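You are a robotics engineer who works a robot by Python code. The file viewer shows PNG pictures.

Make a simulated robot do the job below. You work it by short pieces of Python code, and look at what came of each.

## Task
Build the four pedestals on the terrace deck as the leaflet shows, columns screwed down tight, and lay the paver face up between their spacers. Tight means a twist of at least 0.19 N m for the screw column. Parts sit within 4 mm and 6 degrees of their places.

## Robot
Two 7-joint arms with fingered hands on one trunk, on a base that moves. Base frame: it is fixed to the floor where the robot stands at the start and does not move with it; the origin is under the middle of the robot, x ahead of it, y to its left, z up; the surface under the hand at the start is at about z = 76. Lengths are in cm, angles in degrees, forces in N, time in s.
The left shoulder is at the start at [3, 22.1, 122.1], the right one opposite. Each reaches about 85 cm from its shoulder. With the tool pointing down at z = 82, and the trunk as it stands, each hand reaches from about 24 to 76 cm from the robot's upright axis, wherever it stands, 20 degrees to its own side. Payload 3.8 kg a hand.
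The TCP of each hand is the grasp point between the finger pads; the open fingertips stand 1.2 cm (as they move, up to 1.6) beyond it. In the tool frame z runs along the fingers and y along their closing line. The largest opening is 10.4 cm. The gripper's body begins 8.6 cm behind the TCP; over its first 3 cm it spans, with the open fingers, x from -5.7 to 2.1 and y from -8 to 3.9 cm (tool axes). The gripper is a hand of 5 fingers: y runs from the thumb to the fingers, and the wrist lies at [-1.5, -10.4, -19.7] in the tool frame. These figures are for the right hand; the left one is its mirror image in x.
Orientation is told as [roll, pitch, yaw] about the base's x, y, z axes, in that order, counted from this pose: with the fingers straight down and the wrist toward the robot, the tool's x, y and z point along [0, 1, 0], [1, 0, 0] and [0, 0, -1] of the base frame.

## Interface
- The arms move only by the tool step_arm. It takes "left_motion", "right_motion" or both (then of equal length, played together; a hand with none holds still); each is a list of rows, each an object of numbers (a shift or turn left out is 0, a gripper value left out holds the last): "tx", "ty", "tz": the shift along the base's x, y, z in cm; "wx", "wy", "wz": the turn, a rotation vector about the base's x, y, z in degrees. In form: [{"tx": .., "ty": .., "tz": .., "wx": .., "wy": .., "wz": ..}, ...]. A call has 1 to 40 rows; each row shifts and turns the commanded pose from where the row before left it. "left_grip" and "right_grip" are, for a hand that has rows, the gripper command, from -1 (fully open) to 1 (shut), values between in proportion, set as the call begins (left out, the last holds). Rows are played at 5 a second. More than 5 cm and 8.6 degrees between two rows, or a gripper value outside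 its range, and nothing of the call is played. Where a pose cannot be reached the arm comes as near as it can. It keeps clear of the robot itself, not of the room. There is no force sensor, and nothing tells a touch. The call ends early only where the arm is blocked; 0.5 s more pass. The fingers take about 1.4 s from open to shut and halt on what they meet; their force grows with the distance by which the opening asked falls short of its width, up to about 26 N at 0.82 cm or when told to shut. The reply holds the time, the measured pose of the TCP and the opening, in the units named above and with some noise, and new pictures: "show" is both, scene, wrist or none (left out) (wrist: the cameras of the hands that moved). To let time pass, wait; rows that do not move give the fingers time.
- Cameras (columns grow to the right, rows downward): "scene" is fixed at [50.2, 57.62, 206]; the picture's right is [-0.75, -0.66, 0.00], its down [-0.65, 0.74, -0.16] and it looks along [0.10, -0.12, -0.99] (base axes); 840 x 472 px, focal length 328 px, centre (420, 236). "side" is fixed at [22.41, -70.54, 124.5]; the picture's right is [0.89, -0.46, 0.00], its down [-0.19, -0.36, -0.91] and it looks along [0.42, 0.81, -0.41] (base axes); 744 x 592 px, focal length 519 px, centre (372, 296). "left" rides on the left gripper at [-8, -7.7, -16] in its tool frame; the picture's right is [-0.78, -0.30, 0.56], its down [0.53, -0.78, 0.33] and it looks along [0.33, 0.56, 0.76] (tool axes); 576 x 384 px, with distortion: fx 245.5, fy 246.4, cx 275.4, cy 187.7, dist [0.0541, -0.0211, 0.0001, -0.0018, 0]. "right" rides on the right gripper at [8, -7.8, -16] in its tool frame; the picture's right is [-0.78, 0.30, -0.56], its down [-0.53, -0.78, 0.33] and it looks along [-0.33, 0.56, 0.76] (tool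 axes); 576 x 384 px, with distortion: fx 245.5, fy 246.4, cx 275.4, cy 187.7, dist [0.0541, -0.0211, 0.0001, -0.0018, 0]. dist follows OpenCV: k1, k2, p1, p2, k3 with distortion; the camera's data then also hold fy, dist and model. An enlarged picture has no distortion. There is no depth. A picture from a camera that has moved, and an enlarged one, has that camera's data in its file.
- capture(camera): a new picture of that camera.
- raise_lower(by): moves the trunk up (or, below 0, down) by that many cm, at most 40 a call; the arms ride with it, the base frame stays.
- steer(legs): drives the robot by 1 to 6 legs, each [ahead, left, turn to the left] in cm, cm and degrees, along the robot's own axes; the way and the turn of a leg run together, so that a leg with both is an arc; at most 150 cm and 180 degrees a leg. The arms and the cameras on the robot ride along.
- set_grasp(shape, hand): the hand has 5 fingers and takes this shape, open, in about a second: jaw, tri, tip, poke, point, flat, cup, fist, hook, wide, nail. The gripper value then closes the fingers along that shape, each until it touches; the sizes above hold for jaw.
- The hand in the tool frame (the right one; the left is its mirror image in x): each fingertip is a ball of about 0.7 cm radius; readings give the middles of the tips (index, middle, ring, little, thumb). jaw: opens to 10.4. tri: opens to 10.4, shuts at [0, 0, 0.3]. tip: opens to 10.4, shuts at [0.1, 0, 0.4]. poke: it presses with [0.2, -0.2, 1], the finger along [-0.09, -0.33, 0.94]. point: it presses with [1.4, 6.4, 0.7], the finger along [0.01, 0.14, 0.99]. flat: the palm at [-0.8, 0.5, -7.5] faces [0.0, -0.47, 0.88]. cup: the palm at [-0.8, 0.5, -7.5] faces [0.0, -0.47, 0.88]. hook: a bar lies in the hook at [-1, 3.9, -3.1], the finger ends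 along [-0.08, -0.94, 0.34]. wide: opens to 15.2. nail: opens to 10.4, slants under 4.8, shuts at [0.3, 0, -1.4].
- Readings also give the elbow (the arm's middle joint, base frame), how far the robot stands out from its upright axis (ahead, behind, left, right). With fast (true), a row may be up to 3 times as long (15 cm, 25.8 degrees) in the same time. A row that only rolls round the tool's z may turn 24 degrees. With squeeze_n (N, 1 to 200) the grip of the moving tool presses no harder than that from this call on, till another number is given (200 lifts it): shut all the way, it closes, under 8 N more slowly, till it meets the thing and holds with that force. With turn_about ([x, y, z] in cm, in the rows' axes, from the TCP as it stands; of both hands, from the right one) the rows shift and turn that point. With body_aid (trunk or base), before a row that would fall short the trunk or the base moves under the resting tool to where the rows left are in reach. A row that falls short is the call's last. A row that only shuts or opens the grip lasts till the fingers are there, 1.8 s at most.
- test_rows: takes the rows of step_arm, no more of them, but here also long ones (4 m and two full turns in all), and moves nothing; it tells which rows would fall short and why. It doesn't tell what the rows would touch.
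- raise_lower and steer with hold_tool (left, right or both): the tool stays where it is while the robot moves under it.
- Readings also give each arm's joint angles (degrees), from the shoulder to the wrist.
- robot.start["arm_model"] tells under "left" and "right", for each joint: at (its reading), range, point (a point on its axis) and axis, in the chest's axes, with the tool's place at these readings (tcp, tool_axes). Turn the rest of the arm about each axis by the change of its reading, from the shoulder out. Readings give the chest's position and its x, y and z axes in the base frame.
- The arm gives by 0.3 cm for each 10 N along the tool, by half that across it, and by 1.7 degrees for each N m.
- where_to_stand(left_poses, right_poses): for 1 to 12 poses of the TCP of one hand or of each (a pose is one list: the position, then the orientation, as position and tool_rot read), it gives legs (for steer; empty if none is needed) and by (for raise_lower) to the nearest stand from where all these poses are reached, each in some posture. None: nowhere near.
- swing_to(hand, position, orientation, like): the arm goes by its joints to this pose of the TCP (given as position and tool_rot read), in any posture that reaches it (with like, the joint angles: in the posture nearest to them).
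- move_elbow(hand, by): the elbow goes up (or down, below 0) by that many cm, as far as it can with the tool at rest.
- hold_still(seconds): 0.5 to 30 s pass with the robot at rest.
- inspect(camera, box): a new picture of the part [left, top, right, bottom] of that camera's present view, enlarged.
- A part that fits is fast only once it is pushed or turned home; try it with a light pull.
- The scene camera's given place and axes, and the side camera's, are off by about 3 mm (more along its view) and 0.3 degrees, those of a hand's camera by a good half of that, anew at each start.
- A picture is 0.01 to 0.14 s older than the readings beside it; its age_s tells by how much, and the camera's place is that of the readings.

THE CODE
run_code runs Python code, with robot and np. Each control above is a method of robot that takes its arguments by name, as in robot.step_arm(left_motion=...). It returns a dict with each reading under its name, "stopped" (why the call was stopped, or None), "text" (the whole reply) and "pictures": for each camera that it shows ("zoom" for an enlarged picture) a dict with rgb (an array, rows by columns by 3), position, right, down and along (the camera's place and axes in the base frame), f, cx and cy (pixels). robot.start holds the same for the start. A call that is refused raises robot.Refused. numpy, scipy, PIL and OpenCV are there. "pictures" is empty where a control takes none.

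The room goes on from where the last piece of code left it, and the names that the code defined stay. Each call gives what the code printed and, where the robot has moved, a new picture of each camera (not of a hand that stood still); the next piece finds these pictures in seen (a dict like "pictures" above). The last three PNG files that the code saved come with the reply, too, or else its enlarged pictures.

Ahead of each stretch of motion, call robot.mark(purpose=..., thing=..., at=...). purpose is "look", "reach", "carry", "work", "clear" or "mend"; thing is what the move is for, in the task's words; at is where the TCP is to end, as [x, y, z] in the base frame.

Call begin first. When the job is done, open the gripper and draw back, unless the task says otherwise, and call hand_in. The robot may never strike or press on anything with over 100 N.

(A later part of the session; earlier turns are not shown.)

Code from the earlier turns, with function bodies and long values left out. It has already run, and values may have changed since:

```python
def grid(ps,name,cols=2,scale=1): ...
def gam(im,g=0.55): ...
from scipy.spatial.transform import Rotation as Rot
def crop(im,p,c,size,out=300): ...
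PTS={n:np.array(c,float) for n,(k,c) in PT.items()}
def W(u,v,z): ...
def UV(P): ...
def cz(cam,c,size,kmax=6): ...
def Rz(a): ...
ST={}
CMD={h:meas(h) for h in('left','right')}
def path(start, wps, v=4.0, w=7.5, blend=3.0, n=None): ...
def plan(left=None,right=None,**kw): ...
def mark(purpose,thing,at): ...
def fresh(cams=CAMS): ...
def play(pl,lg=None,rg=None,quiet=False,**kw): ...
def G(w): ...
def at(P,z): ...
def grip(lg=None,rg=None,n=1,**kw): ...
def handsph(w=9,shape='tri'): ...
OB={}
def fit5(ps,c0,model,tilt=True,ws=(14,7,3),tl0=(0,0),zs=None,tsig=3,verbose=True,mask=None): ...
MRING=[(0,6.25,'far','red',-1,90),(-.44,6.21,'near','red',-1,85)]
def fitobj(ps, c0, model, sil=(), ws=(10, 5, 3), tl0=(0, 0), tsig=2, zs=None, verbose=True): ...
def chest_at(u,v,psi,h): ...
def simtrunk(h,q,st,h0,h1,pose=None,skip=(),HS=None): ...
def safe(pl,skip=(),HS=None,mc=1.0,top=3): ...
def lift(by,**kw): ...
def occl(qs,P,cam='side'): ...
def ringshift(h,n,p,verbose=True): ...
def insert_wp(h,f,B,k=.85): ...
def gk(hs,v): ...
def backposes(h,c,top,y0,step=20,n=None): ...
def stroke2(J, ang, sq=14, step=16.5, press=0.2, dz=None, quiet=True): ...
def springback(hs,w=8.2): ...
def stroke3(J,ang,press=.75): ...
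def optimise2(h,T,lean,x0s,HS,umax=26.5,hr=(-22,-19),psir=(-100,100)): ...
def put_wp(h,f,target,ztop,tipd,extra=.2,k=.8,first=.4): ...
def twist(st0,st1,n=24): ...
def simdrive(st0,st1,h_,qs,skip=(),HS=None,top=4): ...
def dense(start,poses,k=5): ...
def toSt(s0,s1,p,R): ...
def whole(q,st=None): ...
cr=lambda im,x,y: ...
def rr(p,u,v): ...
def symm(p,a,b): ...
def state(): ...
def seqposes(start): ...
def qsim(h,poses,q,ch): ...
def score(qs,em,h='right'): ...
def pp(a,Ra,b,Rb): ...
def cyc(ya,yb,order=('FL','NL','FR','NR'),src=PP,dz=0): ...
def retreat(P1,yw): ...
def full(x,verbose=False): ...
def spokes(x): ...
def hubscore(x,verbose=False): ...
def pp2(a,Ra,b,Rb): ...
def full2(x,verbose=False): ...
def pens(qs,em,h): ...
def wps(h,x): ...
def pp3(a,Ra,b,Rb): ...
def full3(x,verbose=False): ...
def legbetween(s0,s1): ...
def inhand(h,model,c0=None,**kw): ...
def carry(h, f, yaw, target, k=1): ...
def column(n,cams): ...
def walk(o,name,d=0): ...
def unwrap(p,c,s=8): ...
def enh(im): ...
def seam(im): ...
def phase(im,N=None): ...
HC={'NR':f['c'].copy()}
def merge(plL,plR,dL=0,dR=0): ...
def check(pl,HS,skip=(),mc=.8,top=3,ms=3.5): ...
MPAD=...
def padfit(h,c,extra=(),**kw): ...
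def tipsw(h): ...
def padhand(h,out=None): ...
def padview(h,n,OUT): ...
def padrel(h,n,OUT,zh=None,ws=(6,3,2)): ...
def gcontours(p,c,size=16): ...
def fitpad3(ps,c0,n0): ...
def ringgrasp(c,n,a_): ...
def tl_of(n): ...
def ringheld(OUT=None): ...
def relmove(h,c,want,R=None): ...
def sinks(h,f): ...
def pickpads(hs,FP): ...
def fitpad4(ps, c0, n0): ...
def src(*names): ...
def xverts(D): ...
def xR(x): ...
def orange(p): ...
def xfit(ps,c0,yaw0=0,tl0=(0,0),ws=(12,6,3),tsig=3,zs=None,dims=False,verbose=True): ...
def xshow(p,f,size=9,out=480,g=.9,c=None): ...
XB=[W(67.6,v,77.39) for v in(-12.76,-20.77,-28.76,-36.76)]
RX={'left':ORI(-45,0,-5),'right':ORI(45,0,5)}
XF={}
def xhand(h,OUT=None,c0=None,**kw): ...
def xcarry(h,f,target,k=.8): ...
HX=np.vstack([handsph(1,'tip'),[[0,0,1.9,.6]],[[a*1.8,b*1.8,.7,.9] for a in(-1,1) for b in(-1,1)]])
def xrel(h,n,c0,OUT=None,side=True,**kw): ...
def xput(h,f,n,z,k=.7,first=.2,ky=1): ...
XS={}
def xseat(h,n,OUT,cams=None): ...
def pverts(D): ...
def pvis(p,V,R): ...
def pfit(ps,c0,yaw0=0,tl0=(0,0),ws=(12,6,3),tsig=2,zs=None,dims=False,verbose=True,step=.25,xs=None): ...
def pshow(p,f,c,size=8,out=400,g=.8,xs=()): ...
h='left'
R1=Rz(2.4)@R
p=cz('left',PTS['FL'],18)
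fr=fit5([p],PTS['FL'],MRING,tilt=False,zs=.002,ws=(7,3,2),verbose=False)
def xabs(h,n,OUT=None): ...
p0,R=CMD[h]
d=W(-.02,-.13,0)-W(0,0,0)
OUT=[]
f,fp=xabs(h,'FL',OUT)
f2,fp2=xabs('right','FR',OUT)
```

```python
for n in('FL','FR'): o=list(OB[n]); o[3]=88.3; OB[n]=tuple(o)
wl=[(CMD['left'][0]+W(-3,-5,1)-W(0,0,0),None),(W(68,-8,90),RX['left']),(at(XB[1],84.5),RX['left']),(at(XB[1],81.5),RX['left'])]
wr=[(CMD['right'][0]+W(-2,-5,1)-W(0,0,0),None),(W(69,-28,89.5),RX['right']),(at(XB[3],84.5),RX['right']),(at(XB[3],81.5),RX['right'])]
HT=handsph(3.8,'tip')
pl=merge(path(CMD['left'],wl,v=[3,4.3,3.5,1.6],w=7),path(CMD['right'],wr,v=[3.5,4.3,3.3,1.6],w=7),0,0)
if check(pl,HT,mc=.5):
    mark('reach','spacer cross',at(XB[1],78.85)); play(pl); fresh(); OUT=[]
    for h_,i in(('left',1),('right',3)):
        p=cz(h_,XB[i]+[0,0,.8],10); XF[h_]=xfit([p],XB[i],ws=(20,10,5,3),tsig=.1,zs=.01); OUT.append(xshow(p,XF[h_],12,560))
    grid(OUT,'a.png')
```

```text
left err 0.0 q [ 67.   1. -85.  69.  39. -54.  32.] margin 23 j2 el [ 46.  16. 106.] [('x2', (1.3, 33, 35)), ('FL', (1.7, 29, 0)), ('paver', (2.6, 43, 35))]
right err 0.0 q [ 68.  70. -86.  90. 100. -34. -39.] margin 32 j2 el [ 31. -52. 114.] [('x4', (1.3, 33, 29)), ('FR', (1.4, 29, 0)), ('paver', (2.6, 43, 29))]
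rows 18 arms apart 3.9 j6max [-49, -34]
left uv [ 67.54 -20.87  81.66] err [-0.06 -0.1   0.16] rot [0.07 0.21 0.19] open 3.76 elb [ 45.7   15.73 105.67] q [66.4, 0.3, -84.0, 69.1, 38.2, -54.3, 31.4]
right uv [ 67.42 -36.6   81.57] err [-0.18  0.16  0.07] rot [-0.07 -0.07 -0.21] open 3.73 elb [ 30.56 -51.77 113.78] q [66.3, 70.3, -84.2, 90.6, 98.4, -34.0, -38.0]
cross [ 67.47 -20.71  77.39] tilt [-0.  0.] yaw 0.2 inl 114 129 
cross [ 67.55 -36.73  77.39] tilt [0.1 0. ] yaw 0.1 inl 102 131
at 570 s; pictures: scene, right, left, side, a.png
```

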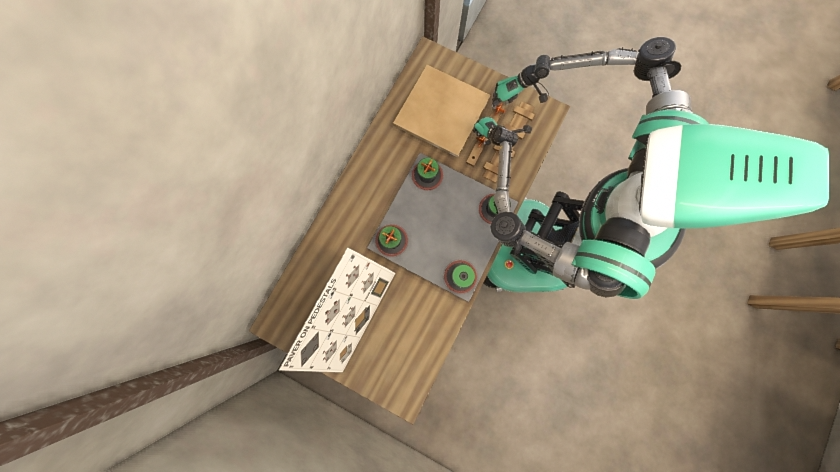

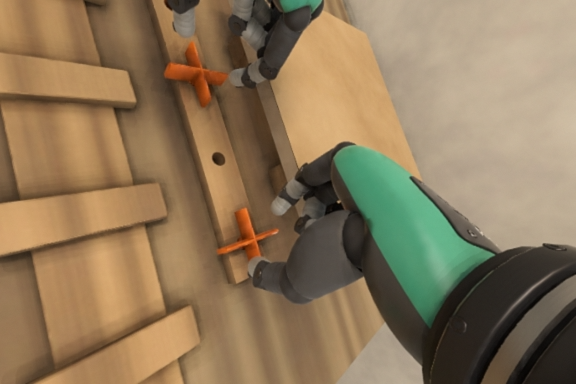

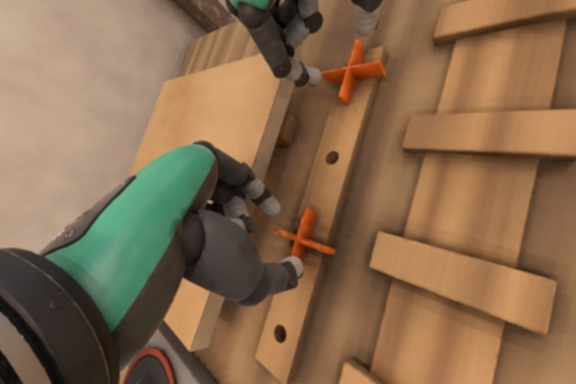

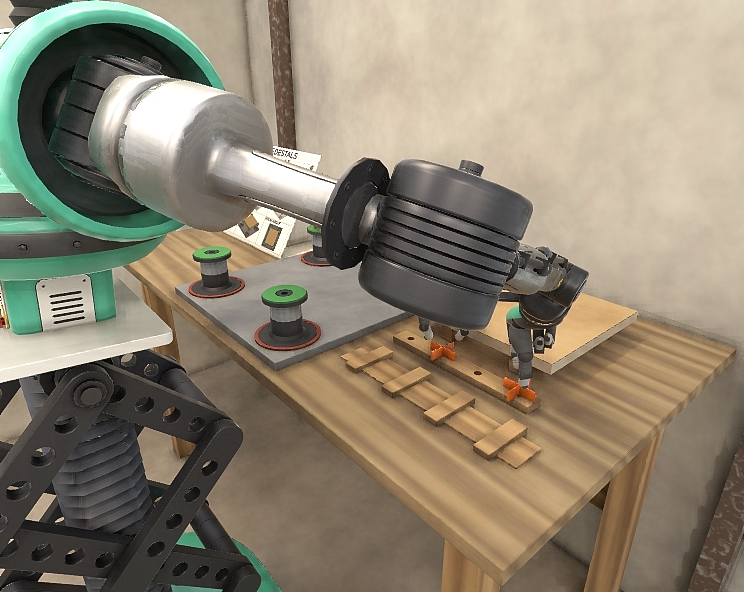

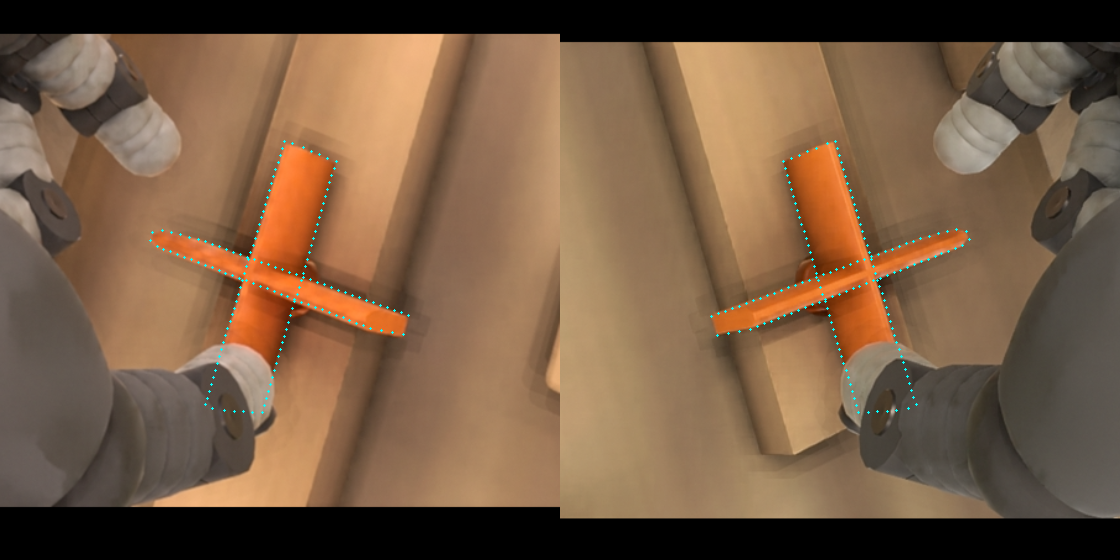

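```python
gp={h_:relmove(h_,XF[h_]['c']+[0,0,.85],[0,-.08,.66],RX[h_]) for h_ in XF}; print({k:UV(v) for k,v in gp.items()})
play(plan(**{h_:[(gp[h_]+[0,0,1],None),(gp[h_],None)] for h_ in XF},v=[1.2,.6],blend=0),quiet=True); fresh(['left','right']); OUT=[]
for h_ in XF: XF[h_]=xhand(h_,None,c0=XF[h_]['c'],tsig=.1,zs=.01)
if all(np.linalg.norm(f['ci'][:2]-[0,-.08])<.25 and .53<f['ci'][2]<.85 for f in XF.values()):
    grip(lg=1,rg=1,squeeze_n=7,quiet=True); fresh(['left','right'])
    for h_ in XF: XF[h_]=xhand(h_,OUT,c0=XF[h_]['c'])
    if all(ST[h_+'_opening']<1.3 and np.degrees(np.linalg.norm(XF[h_]['tl']))<5 for h_ in XF):
        mark('carry','spacer cross',at(HC['NL'],87.9))
        play(plan(**{h_:[(CMD[h_][0]+[0,0,1.2],None),(CMD[h_][0]+[0,0,3.5],None)] for h_ in XF},v=[.6,1.3],blend=0),squeeze_n=10); fresh(); OUT=[]
        for h_ in XF: XF[h_]=xhand(h_,OUT,c0=XF[h_]['c']+[0,0,3.5],ws=(20,10,5,3))
if OUT: grid(OUT,'a.png')
```

```text
{'left': array([ 67.58, -20.87,  78.87]), 'right': array([ 67.69, -36.81,  78.81])}
cross [ 67.56 -20.86  77.4 ] tilt [0.  0.1] yaw 0.2 inl 124 149 
   left in hand [-0.14  0.03  0.89] open 3.76 [-0.03, 2.62, 0.43] [-0.03, -2.77, 0.36]
cross [ 67.61 -36.74  77.39] tilt [-0.1 -0. ] yaw -0.4 inl 113 150 
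   right in hand [0.1  0.04 0.57] open 3.73 [0.02, 2.67, 0.43] [-0.01, -2.74, 0.34]
at 571 s; pictures: scene, right, left, side, 1523_zoom.png, 1524_zoom.png
```

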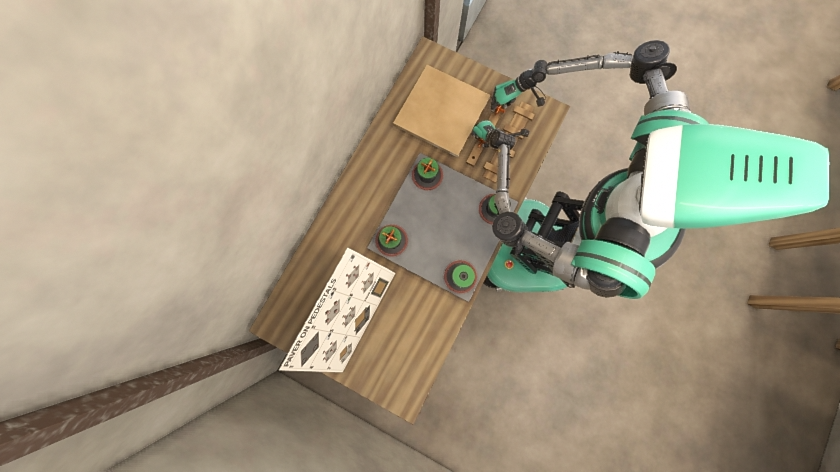

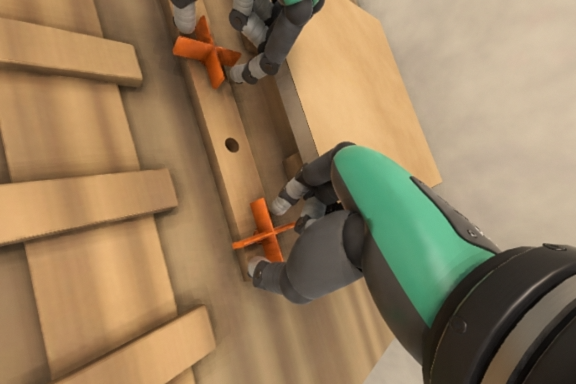

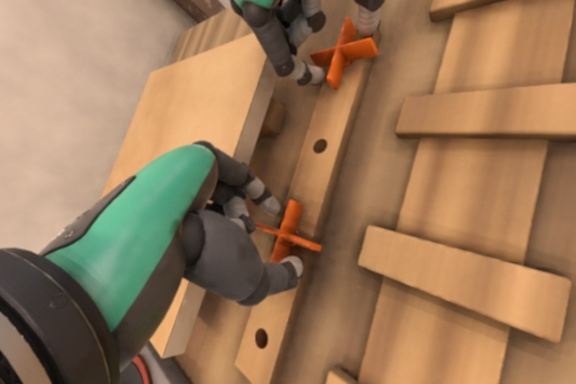

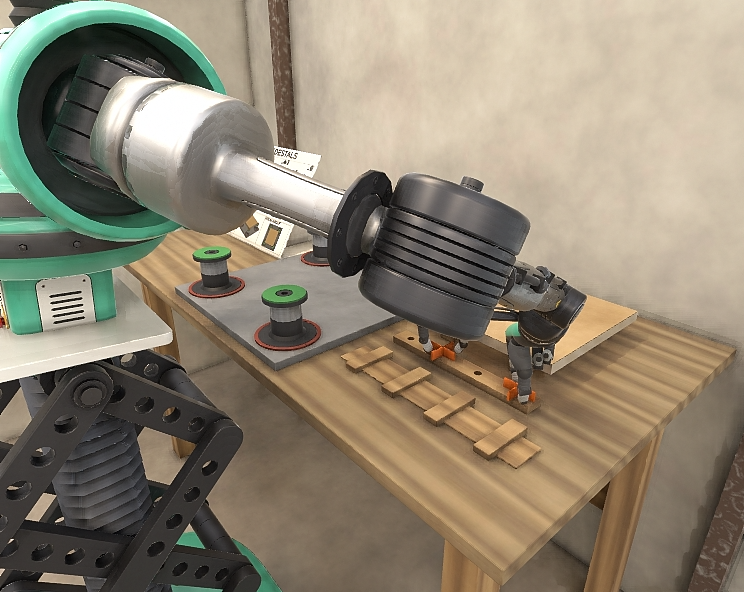

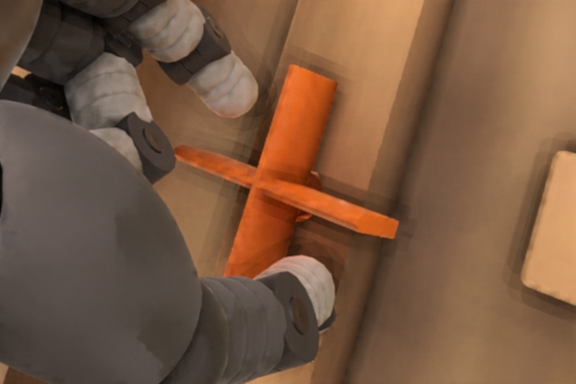

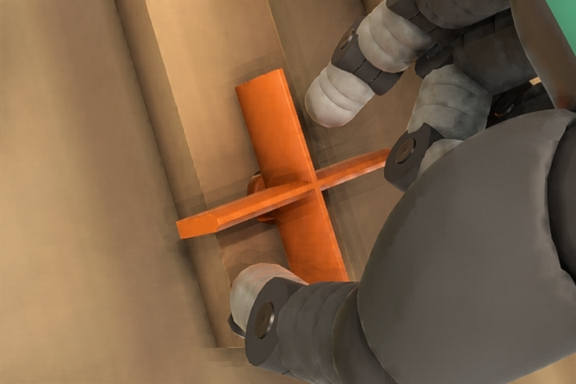

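```python
gp={h_:relmove(h_,XF[h_]['c']+[0,0,.85],[0,-.05,.68],RX[h_]) for h_ in XF}; print({k:UV(v-CMD[k][0]) for k,v in gp.items()})
play({h_:[(gp[h_],RX[h_])]*6 for h_ in XF},lg=1,rg=1,squeeze_n=7); fresh(['left','right']); OUT=[]
for h_ in XF: XF[h_]=xhand(h_,OUT,c0=XF[h_]['c'])
if all(ST[h_+'_opening']<1.3 and np.degrees(np.linalg.norm(XF[h_]['tl']))<5 for h_ in XF):
    mark('carry','spacer cross',at(HC['NL'],87.9))
    play(plan(**{h_:[(CMD[h_][0]+[0,0,1.2],None),(CMD[h_][0]+[0,0,3.5],None)] for h_ in XF},v=[.6,1.3],blend=0),squeeze_n=10); fresh()
    for h_ in XF: XF[h_]=xhand(h_,OUT,c0=XF[h_]['c']+[0,0,3.5],ws=(20,10,5,3))
grid(OUT,'a.png')
```

```text
{'left': array([-0.03, -0.15, -0.22]), 'right': array([-0.02,  0.14,  0.1 ])}
left uv [ 67.53 -20.94  78.88] err [-0.02  0.07  0.23] rot [0.14 0.14 0.29] open 0.73 elb [ 45.53  15.12 104.94] q [64.1, -1.2, -84.9, 64.8, 36.6, -50.8, 30.9]
right uv [ 67.59 -36.63  78.91] err [-0.09  0.03  0.  ] rot [-0.07 -0.07 -0.21] open 0.78 elb [ 31.31 -51.53 112.61] q [63.4, 67.9, -84.2, 87.3, 99.4, -31.6, -40.6]
cross [ 67.4  -20.85  77.51] tilt [-0.7  0.2] yaw -2.4 inl 112 129 
   left in hand [-0.1  -0.2   0.47] open 0.73 [-0.06, 0.7, 0.39] [0.04, -1.37, 0.3]
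cross [ 67.45 -36.7   77.2 ] tilt [-0.7  0.9] yaw 3.1 inl 100 129 
   right in hand [ 0.12 -0.1   0.69] open 0.78 [0.13, 0.91, 0.39] [-0.03, -1.27, 0.25]
left uv [ 67.58 -21.05  82.38] err [ 0.03 -0.03  0.23] rot [0.07 0.07 0.29] open 0.31 elb [ 46.16  15.51 106.25] q [67.6, 0.4, -84.1, 69.8, 39.1, -55.0, 31.8]
right uv [ 67.51 -36.76  82.3 ] err [-0.17 -0.09 -0.11] rot [-0.07 -0.07 -0.21] open 0.63 elb [ 30.29 -52.21 114.14] q [69.1, 71.1, -86.3, 91.5, 98.9, -34.5, -37.5]
cross [ 67.43 -20.8   80.83] tilt [-0.3 -0.3] yaw -3.2 inl 108 126 
   left in hand [-0.05 -0.17  0.62] open 0.31 [-0.11, 0.68, 0.55] [-0.02, -1.45, 0.33]
cross [ 67.47 -36.9   80.76] tilt [-1.4  0.6] yaw 1.8 inl 94 126 
   right in hand [ 0.03 -0.04  0.8 ] open 0.63 [0.06, 0.83, 0.44] [-0.06, -1.25, 0.27]
at 574 s; pictures: scene, right, left, side, a.png
```

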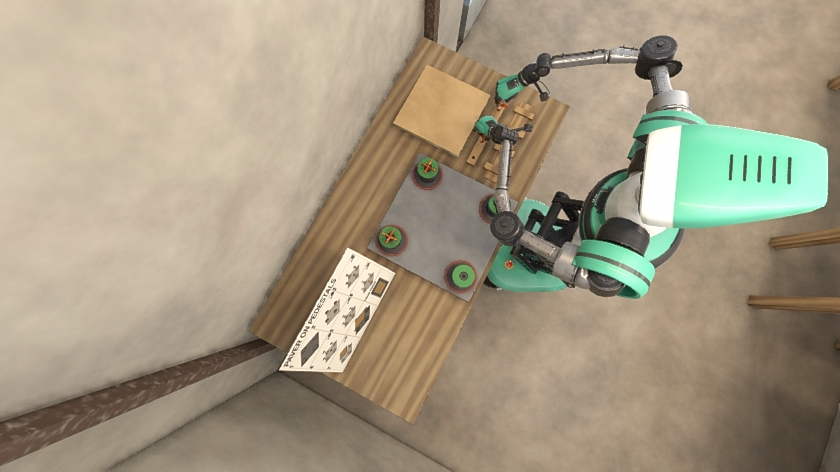

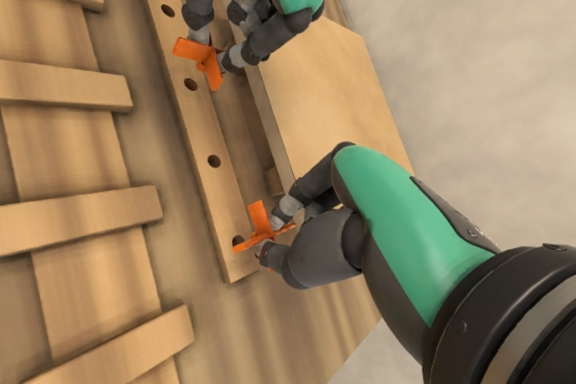

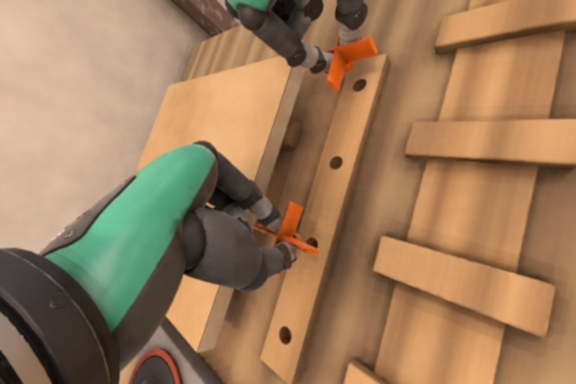

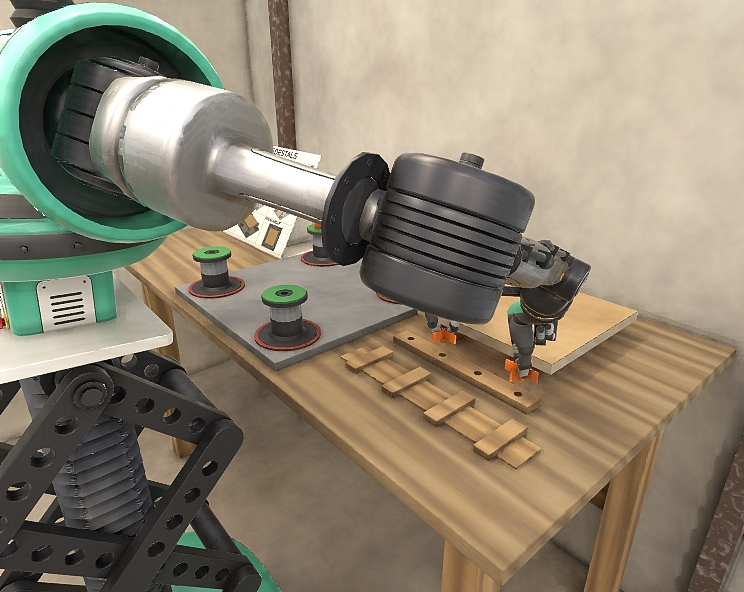

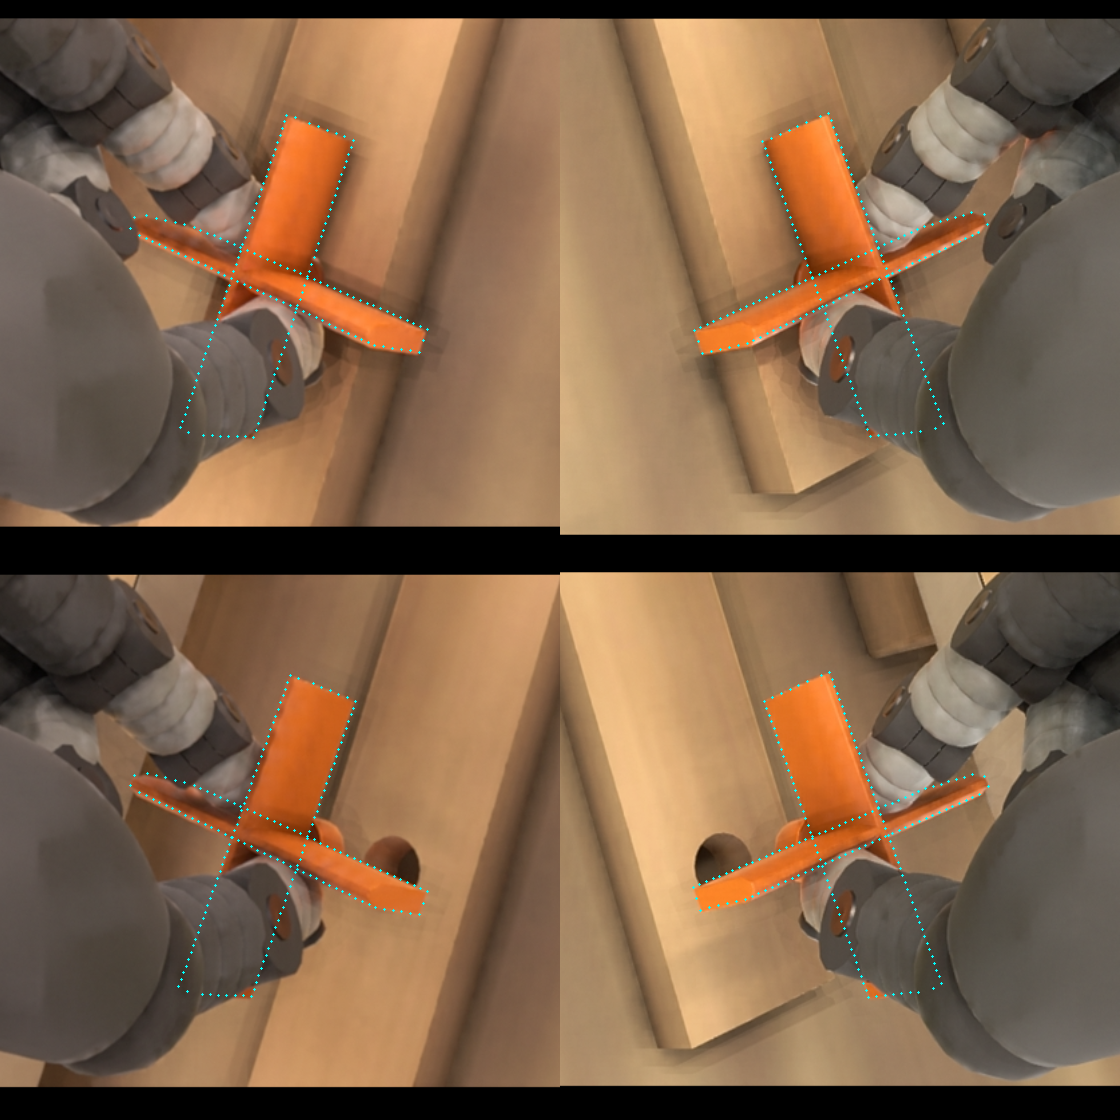

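```python
for k in('x2','x4'): OB.pop(k,None)
MH2=[(-.8,4.19,'near','log',1,70),(.3,1.38,'all','log',-1),(.3,.66,'all','log',1)]
TG={'left':'NL','right':'NR'}
pL,RL=xcarry('left',XF['left'],at(HC['NL'],88.1)); pR,RR=xcarry('right',XF['right'],at(HC['NR'],88.1))
wl=[(CMD['left'][0]+[0,0,3],None),(W(64,-5,90.3),RL),(W(59,20,91),RL),(pL+W(1,-2,1.6)-W(0,0,0),RL),(pL,RL)]
wr=[(CMD['right'][0]+[0,0,3],None),(W(61,-20,90.3),RR),(pR+W(1.5,-3.5,1.7)-W(0,0,0),RR),(pR,RR)]
pl=merge(path(CMD['left'],wl,v=[2.5,4.2,4.2,3.6,1.6],w=6),path(CMD['right'],wr,v=[2.5,3.4,3.2,1.6],w=6),0,2)
if check(pl,HX,mc=.2):
    mark('carry','spacer cross',pL); play(pl); fresh(); OUT=[]
    for h_,n in TG.items(): XF[h_]=xrel(h_,n,at(HC[n],88.1),OUT)
    grid(OUT,'a.png')
```

```text
left err 0.0 q [ 63. 112. -84. 129. 102. -29. -37.] margin 12 j4 el [ 14.  47. 124.] [('NL', (0.3, 46, 35)), ('paver', (2.2, 48, 0)), ('NR', (5.2, 49, 15))]
right err 0.0 q [ 71.  29. -90. 128.  32. -75.  57.] margin 11 j4 el [ 44. -37. 108.] [('NR', (0.7, 46, 39)), ('paver', (2.0, 48, 0)), ('table', (9.8, 46, 3))]
rows 20 arms apart 3.6 j6max [-29, -35]
left uv [50.3  33.13 89.39] err [-0.06 -0.06 -0.03] rot [0.05 0.19 0.08] open 0.55 elb [ 14.28  47.29 124.43] q [62.3, 112.0, -83.8, 129.3, 101.8, -28.9, -36.4]
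right uv [50.35  3.09 89.8 ] err [-0.04 -0.11  0.05] rot [-0.23  0.1  -0.19] open 0.63 elb [ 44.14 -36.96 108.15] q [70.5, 28.6, -89.8, 128.2, 32.0, -75.9, 56.2]
   left head [50.15 33.58 86.25] 106 159 pad-head [ 0.06 -0.1   0.3 ]
   side head [50.16 33.38 86.25] 243 249 pad-head [0.04 0.   0.3 ]
cross [50.18 33.22 88.17] tilt [0.2 1.4] yaw 1.2 inl 146 180 
  peg-hole [-0.06 -0.18  1.07]
   right head [50.14  3.03 86.25] 124 164 pad-head [0.02 0.02 0.3 ]
   side head [50.19  2.95 86.25] 249 250 pad-head [0.01 0.09 0.3 ]
cross [50.16  3.02 88.39] tilt [-1.6  1.7] yaw 0.8 inl 171 192 
  peg-hole [-0.05 -0.01  1.3 ]
at 579 s; pictures: scene, right, left, side, a.png
```

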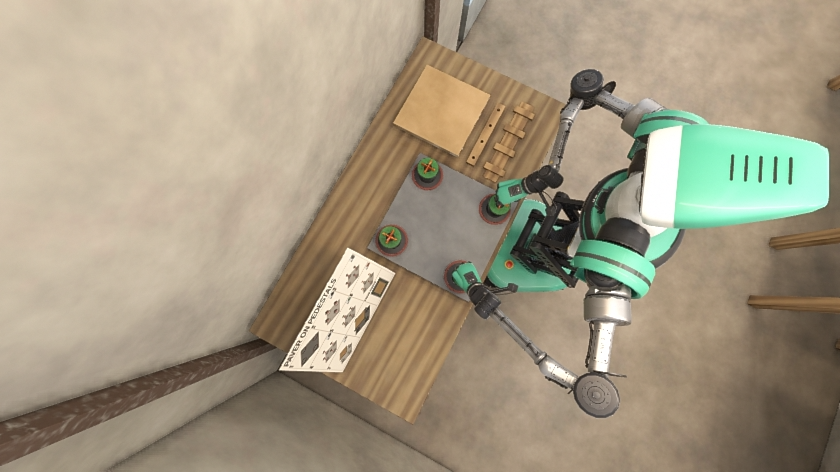

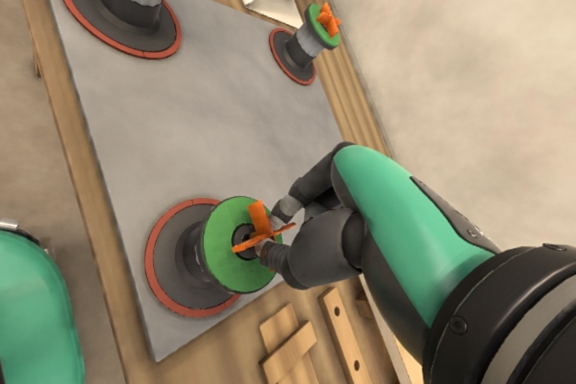

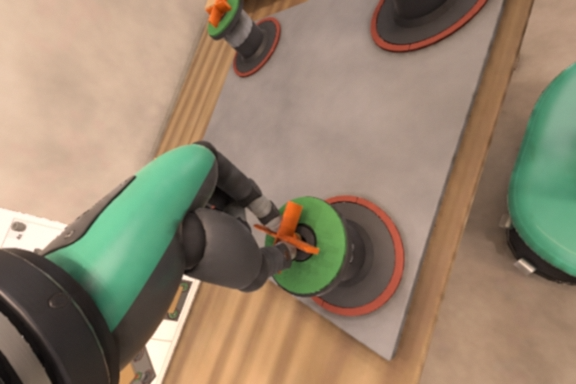

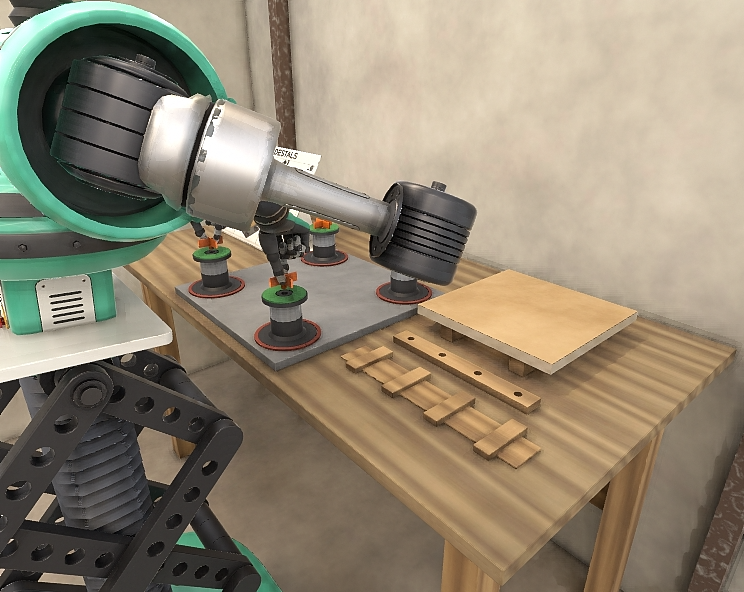

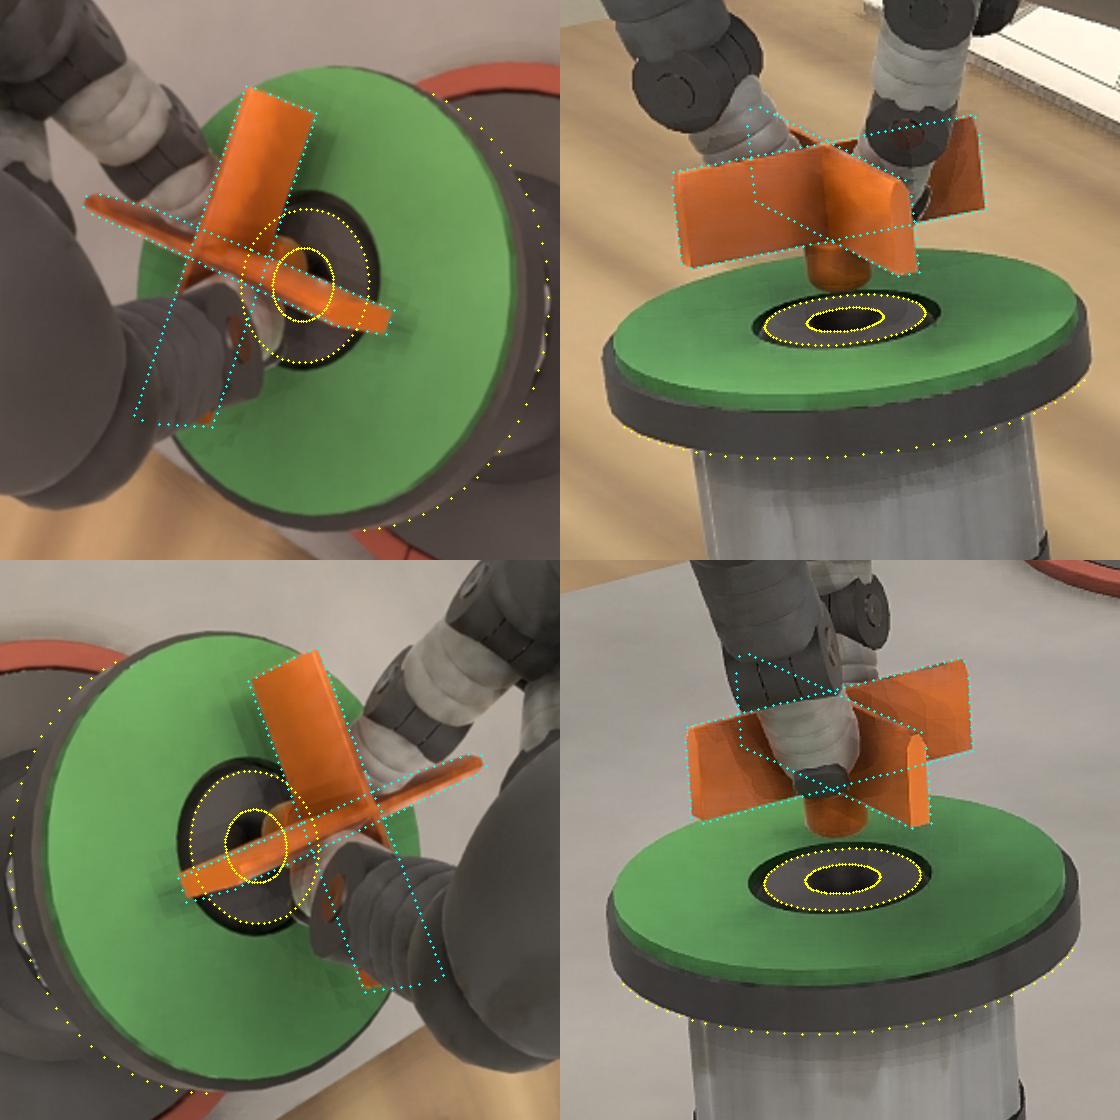

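```python
play(plan(**{h_:xput(h_,XF[h_],TG[h_],87.5) for h_ in TG},v=.35,blend=0),quiet=True); fresh(); OUT=[]
for h_,n in TG.items(): XF[h_]=xrel(h_,n,at(HC[n],87.5),None)
if all(np.linalg.norm(f['off'][:2])<.2 for f in XF.values()):
    play(plan(**{h_:xput(h_,XF[h_],TG[h_],86.9,first=.05) for h_ in TG},v=.2,w=2,blend=0)); fresh()
    for h_,n in TG.items(): XF[h_]=xrel(h_,n,at(HC[n],86.95),OUT)
    grid(OUT,'a.png')
```

```text
left head [50.05 33.51 86.25] 91 140 pad-head [ 0.02 -0.09  0.3 ]
   side head [50.16 33.38 86.25] 197 222 pad-head [0.04 0.   0.3 ]
cross [50.24 33.37 87.51] tilt [1.1 0.5] yaw 0.6 inl 139 173 
  peg-hole [ 0.01 -0.01  0.41]
   right head [50.18  3.18 86.25] 103 155 pad-head [-0.03 -0.02  0.3 ]
   side head [50.19  2.96 86.25] 215 231 pad-head [0.   0.09 0.3 ]
cross [50.14  3.02 87.44] tilt [-0.1  0.3] yaw -0.1 inl 158 184 
  peg-hole [-0.05  0.01  0.35]
left uv [50.33 33.37 88.35] err [-0.03 -0.04  0.21] rot [0.23 0.02 0.3 ] open 0.55 elb [ 14.38  47.49 123.95] q [63.1, 111.2, -87.1, 127.5, 106.2, -26.5, -44.2]
right uv [50.22  3.11 88.24] err [-0.21 -0.05 -0.1 ] rot [-0.25  0.09 -0.05] open 0.62 elb [ 43.16 -37.4  107.21] q [68.2, 29.5, -91.6, 128.3, 26.4, -74.3, 58.2]
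   left head [50.27 33.46 86.25] 104 158 pad-head [ 0.02 -0.08  0.3 ]
   side head [50.19 33.39 86.25] 150 183 pad-head [0.03 0.01 0.3 ]
cross [50.26 33.44 86.99] tilt [-0.1  0.4] yaw -0.2 inl 135 172 
  peg-hole [ 0.03  0.04 -0.11]
   right head [50.11  3.1  86.25] 102 150 pad-head [-0.03 -0.03  0.3 ]
   side head [50.14  3.03 86.25] 137 165 pad-head [-0.    0.02  0.3 ]
cross [50.14  2.95 86.84] tilt [ 0.9 -0.1] yaw -1.6 inl 153 188 
  peg-hole [-0.05 -0.05 -0.25]
at 581 s; pictures: scene, right, left, side, a.png
```

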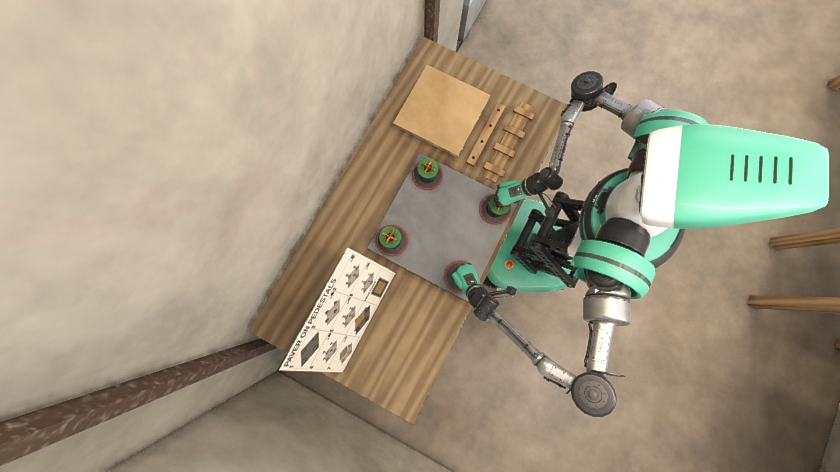

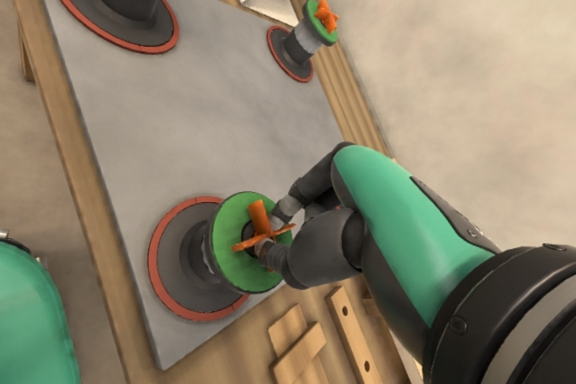

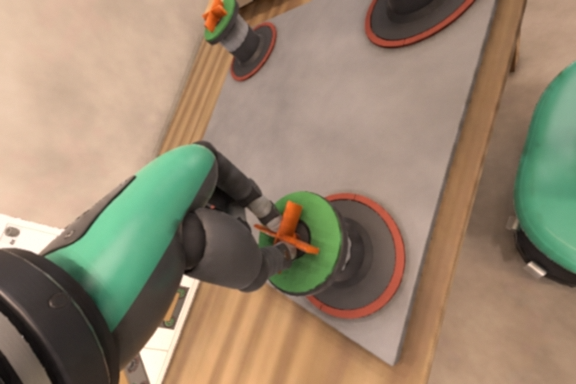

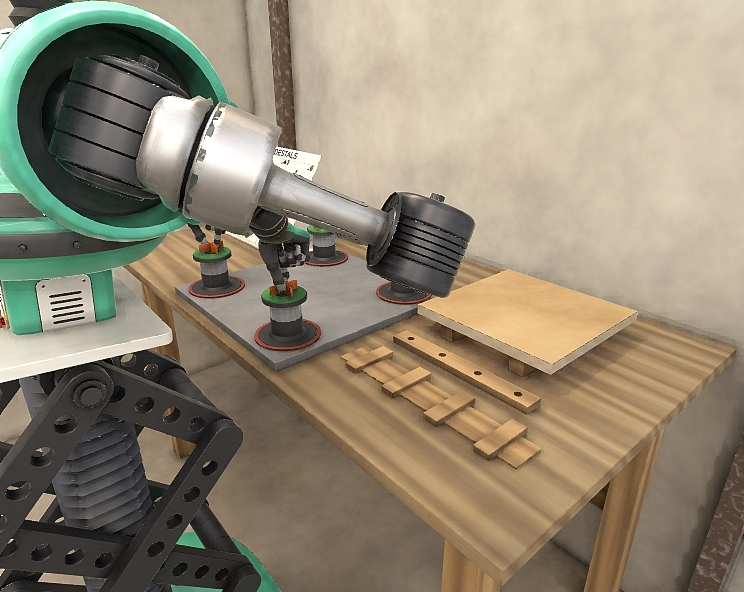

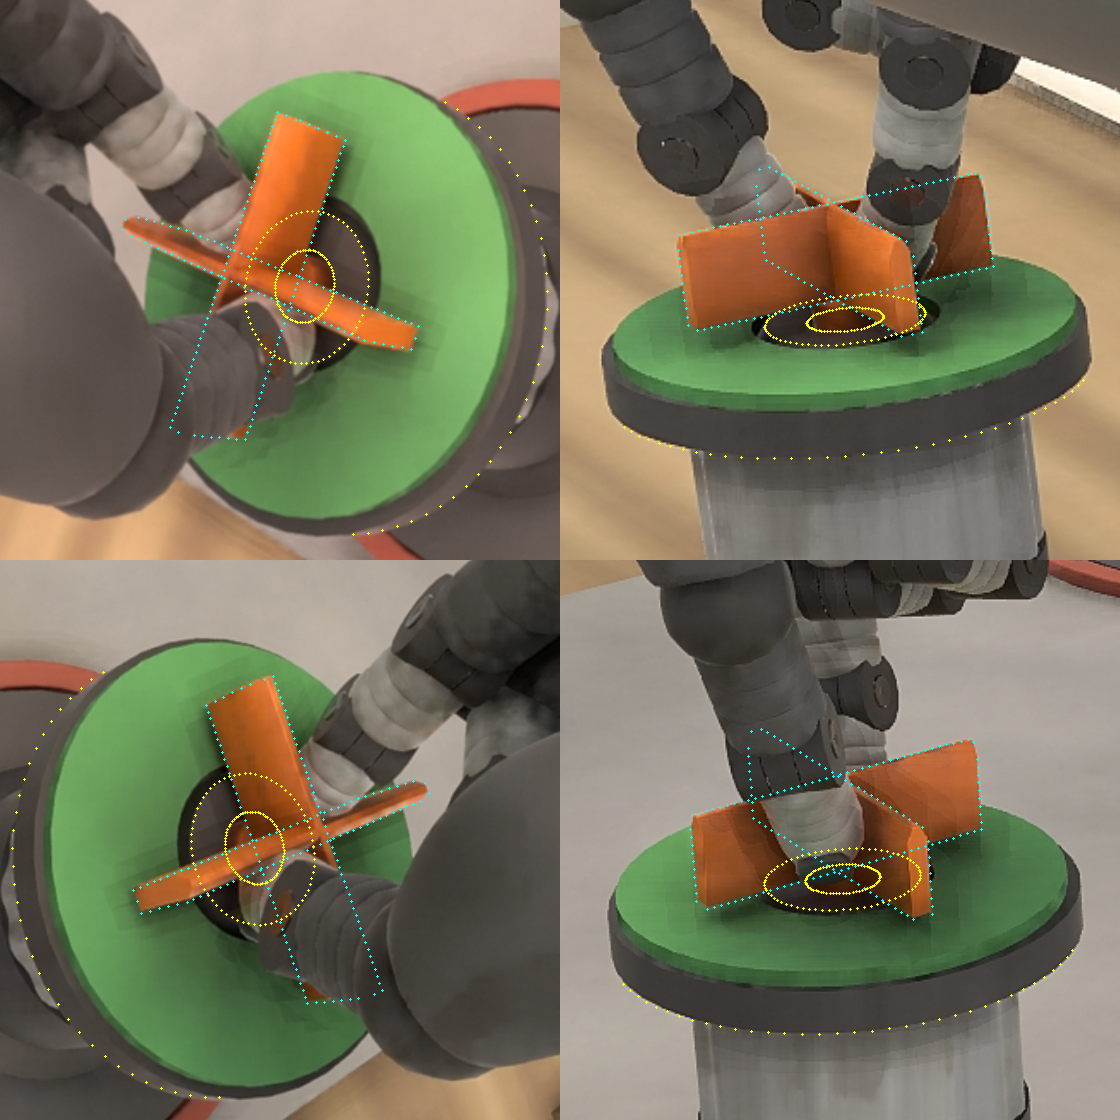

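```python
wp={}
for h_,n in TG.items():
    f=XF[h_]; p0,R=CMD[h_]; dR=Rz(-.1-f['yaw'])@Rot.from_rotvec([-f['tl'][0]*.5,-f['tl'][1]*.5,0]).as_matrix(); p1=f['c']+dR@(p0-f['c']); wp[h_]=[(p1-[0,0,.1],dR@R),(p1-[0,0,f['c'][2]-86.42],None)]
play(plan(**wp,v=.2,w=2,blend=0)); fresh()
for h_,n in TG.items(): XF[h_],_=xabs(h_,n)
if all(f['c'][2]<86.68 for f in XF.values()):
    mark('clear','spacer cross',CMD['left'][0]+[0,0,3])
    play({h_:[(CMD[h_][0]+[0,0,z],CMD[h_][1]) for z in(.08,.2,.4,.9,1.8,2.6,3)] for h_ in TG},lg=G(3.8),rg=G(3.8)); fresh(); OUT=[]
    for h_,n in TG.items(): XS[n],_=xabs(h_,n,OUT)
    grid(OUT,'a.png')
```

```text
left uv [50.26 33.35 87.9 ] err [-0.1  -0.06  0.33] rot [0.26 0.17 0.21] open 0.5 elb [ 14.67  47.36 123.84] q [62.7, 110.8, -87.5, 127.2, 105.8, -25.7, -44.1]
right uv [50.24  3.13 87.97] err [-0.19 -0.04  0.06] rot [-0.14 -0.16 -0.22] open 0.5 elb [ 43.16 -37.4  107.21] q [68.2, 29.4, -92.0, 127.8, 26.5, -73.3, 56.8]
uv [50.26 33.39 86.54] tilt [0.   0.09] inl 162 168
cross [50.24 33.49 86.56] tilt [-1.1  0.3] yaw -0.6 inl 130 176 
uv [50.15  3.1  86.55] tilt [-0.54 -0.23] inl 161 164
cross [50.17  3.06 86.57] tilt [-0.7 -0.3] yaw -0.2 inl 155 185 
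left uv [50.29 33.36 90.57] err [-0.07 -0.05 -0.  ] rot [0.18 0.24 0.21] open 3.95 elb [ 13.26  46.95 124.68] q [64.2, 113.7, -84.4, 129.2, 107.8, -29.6, -43.6]
right uv [50.3   3.07 90.82] err [-0.13 -0.11 -0.09] rot [-0.28 -0.15 -0.32] open 3.93 elb [ 43.85 -37.29 108.79] q [71.4, 29.3, -89.7, 129.9, 31.1, -75.9, 56.7]
uv [50.35 33.32 86.54] tilt [0.04 0.26] inl 173 179
cross [50.32 33.43 86.55] tilt [-1.3  0.2] yaw -1.1 inl 167 198 
uv [50.13  3.03 86.54] tilt [-0.    0.07] inl 177 185
cross [50.15  3.01 86.57] tilt [1.2 0.2] yaw -1.2 inl 183 214
at 587 s; pictures: scene, right, left, side, a.png
```

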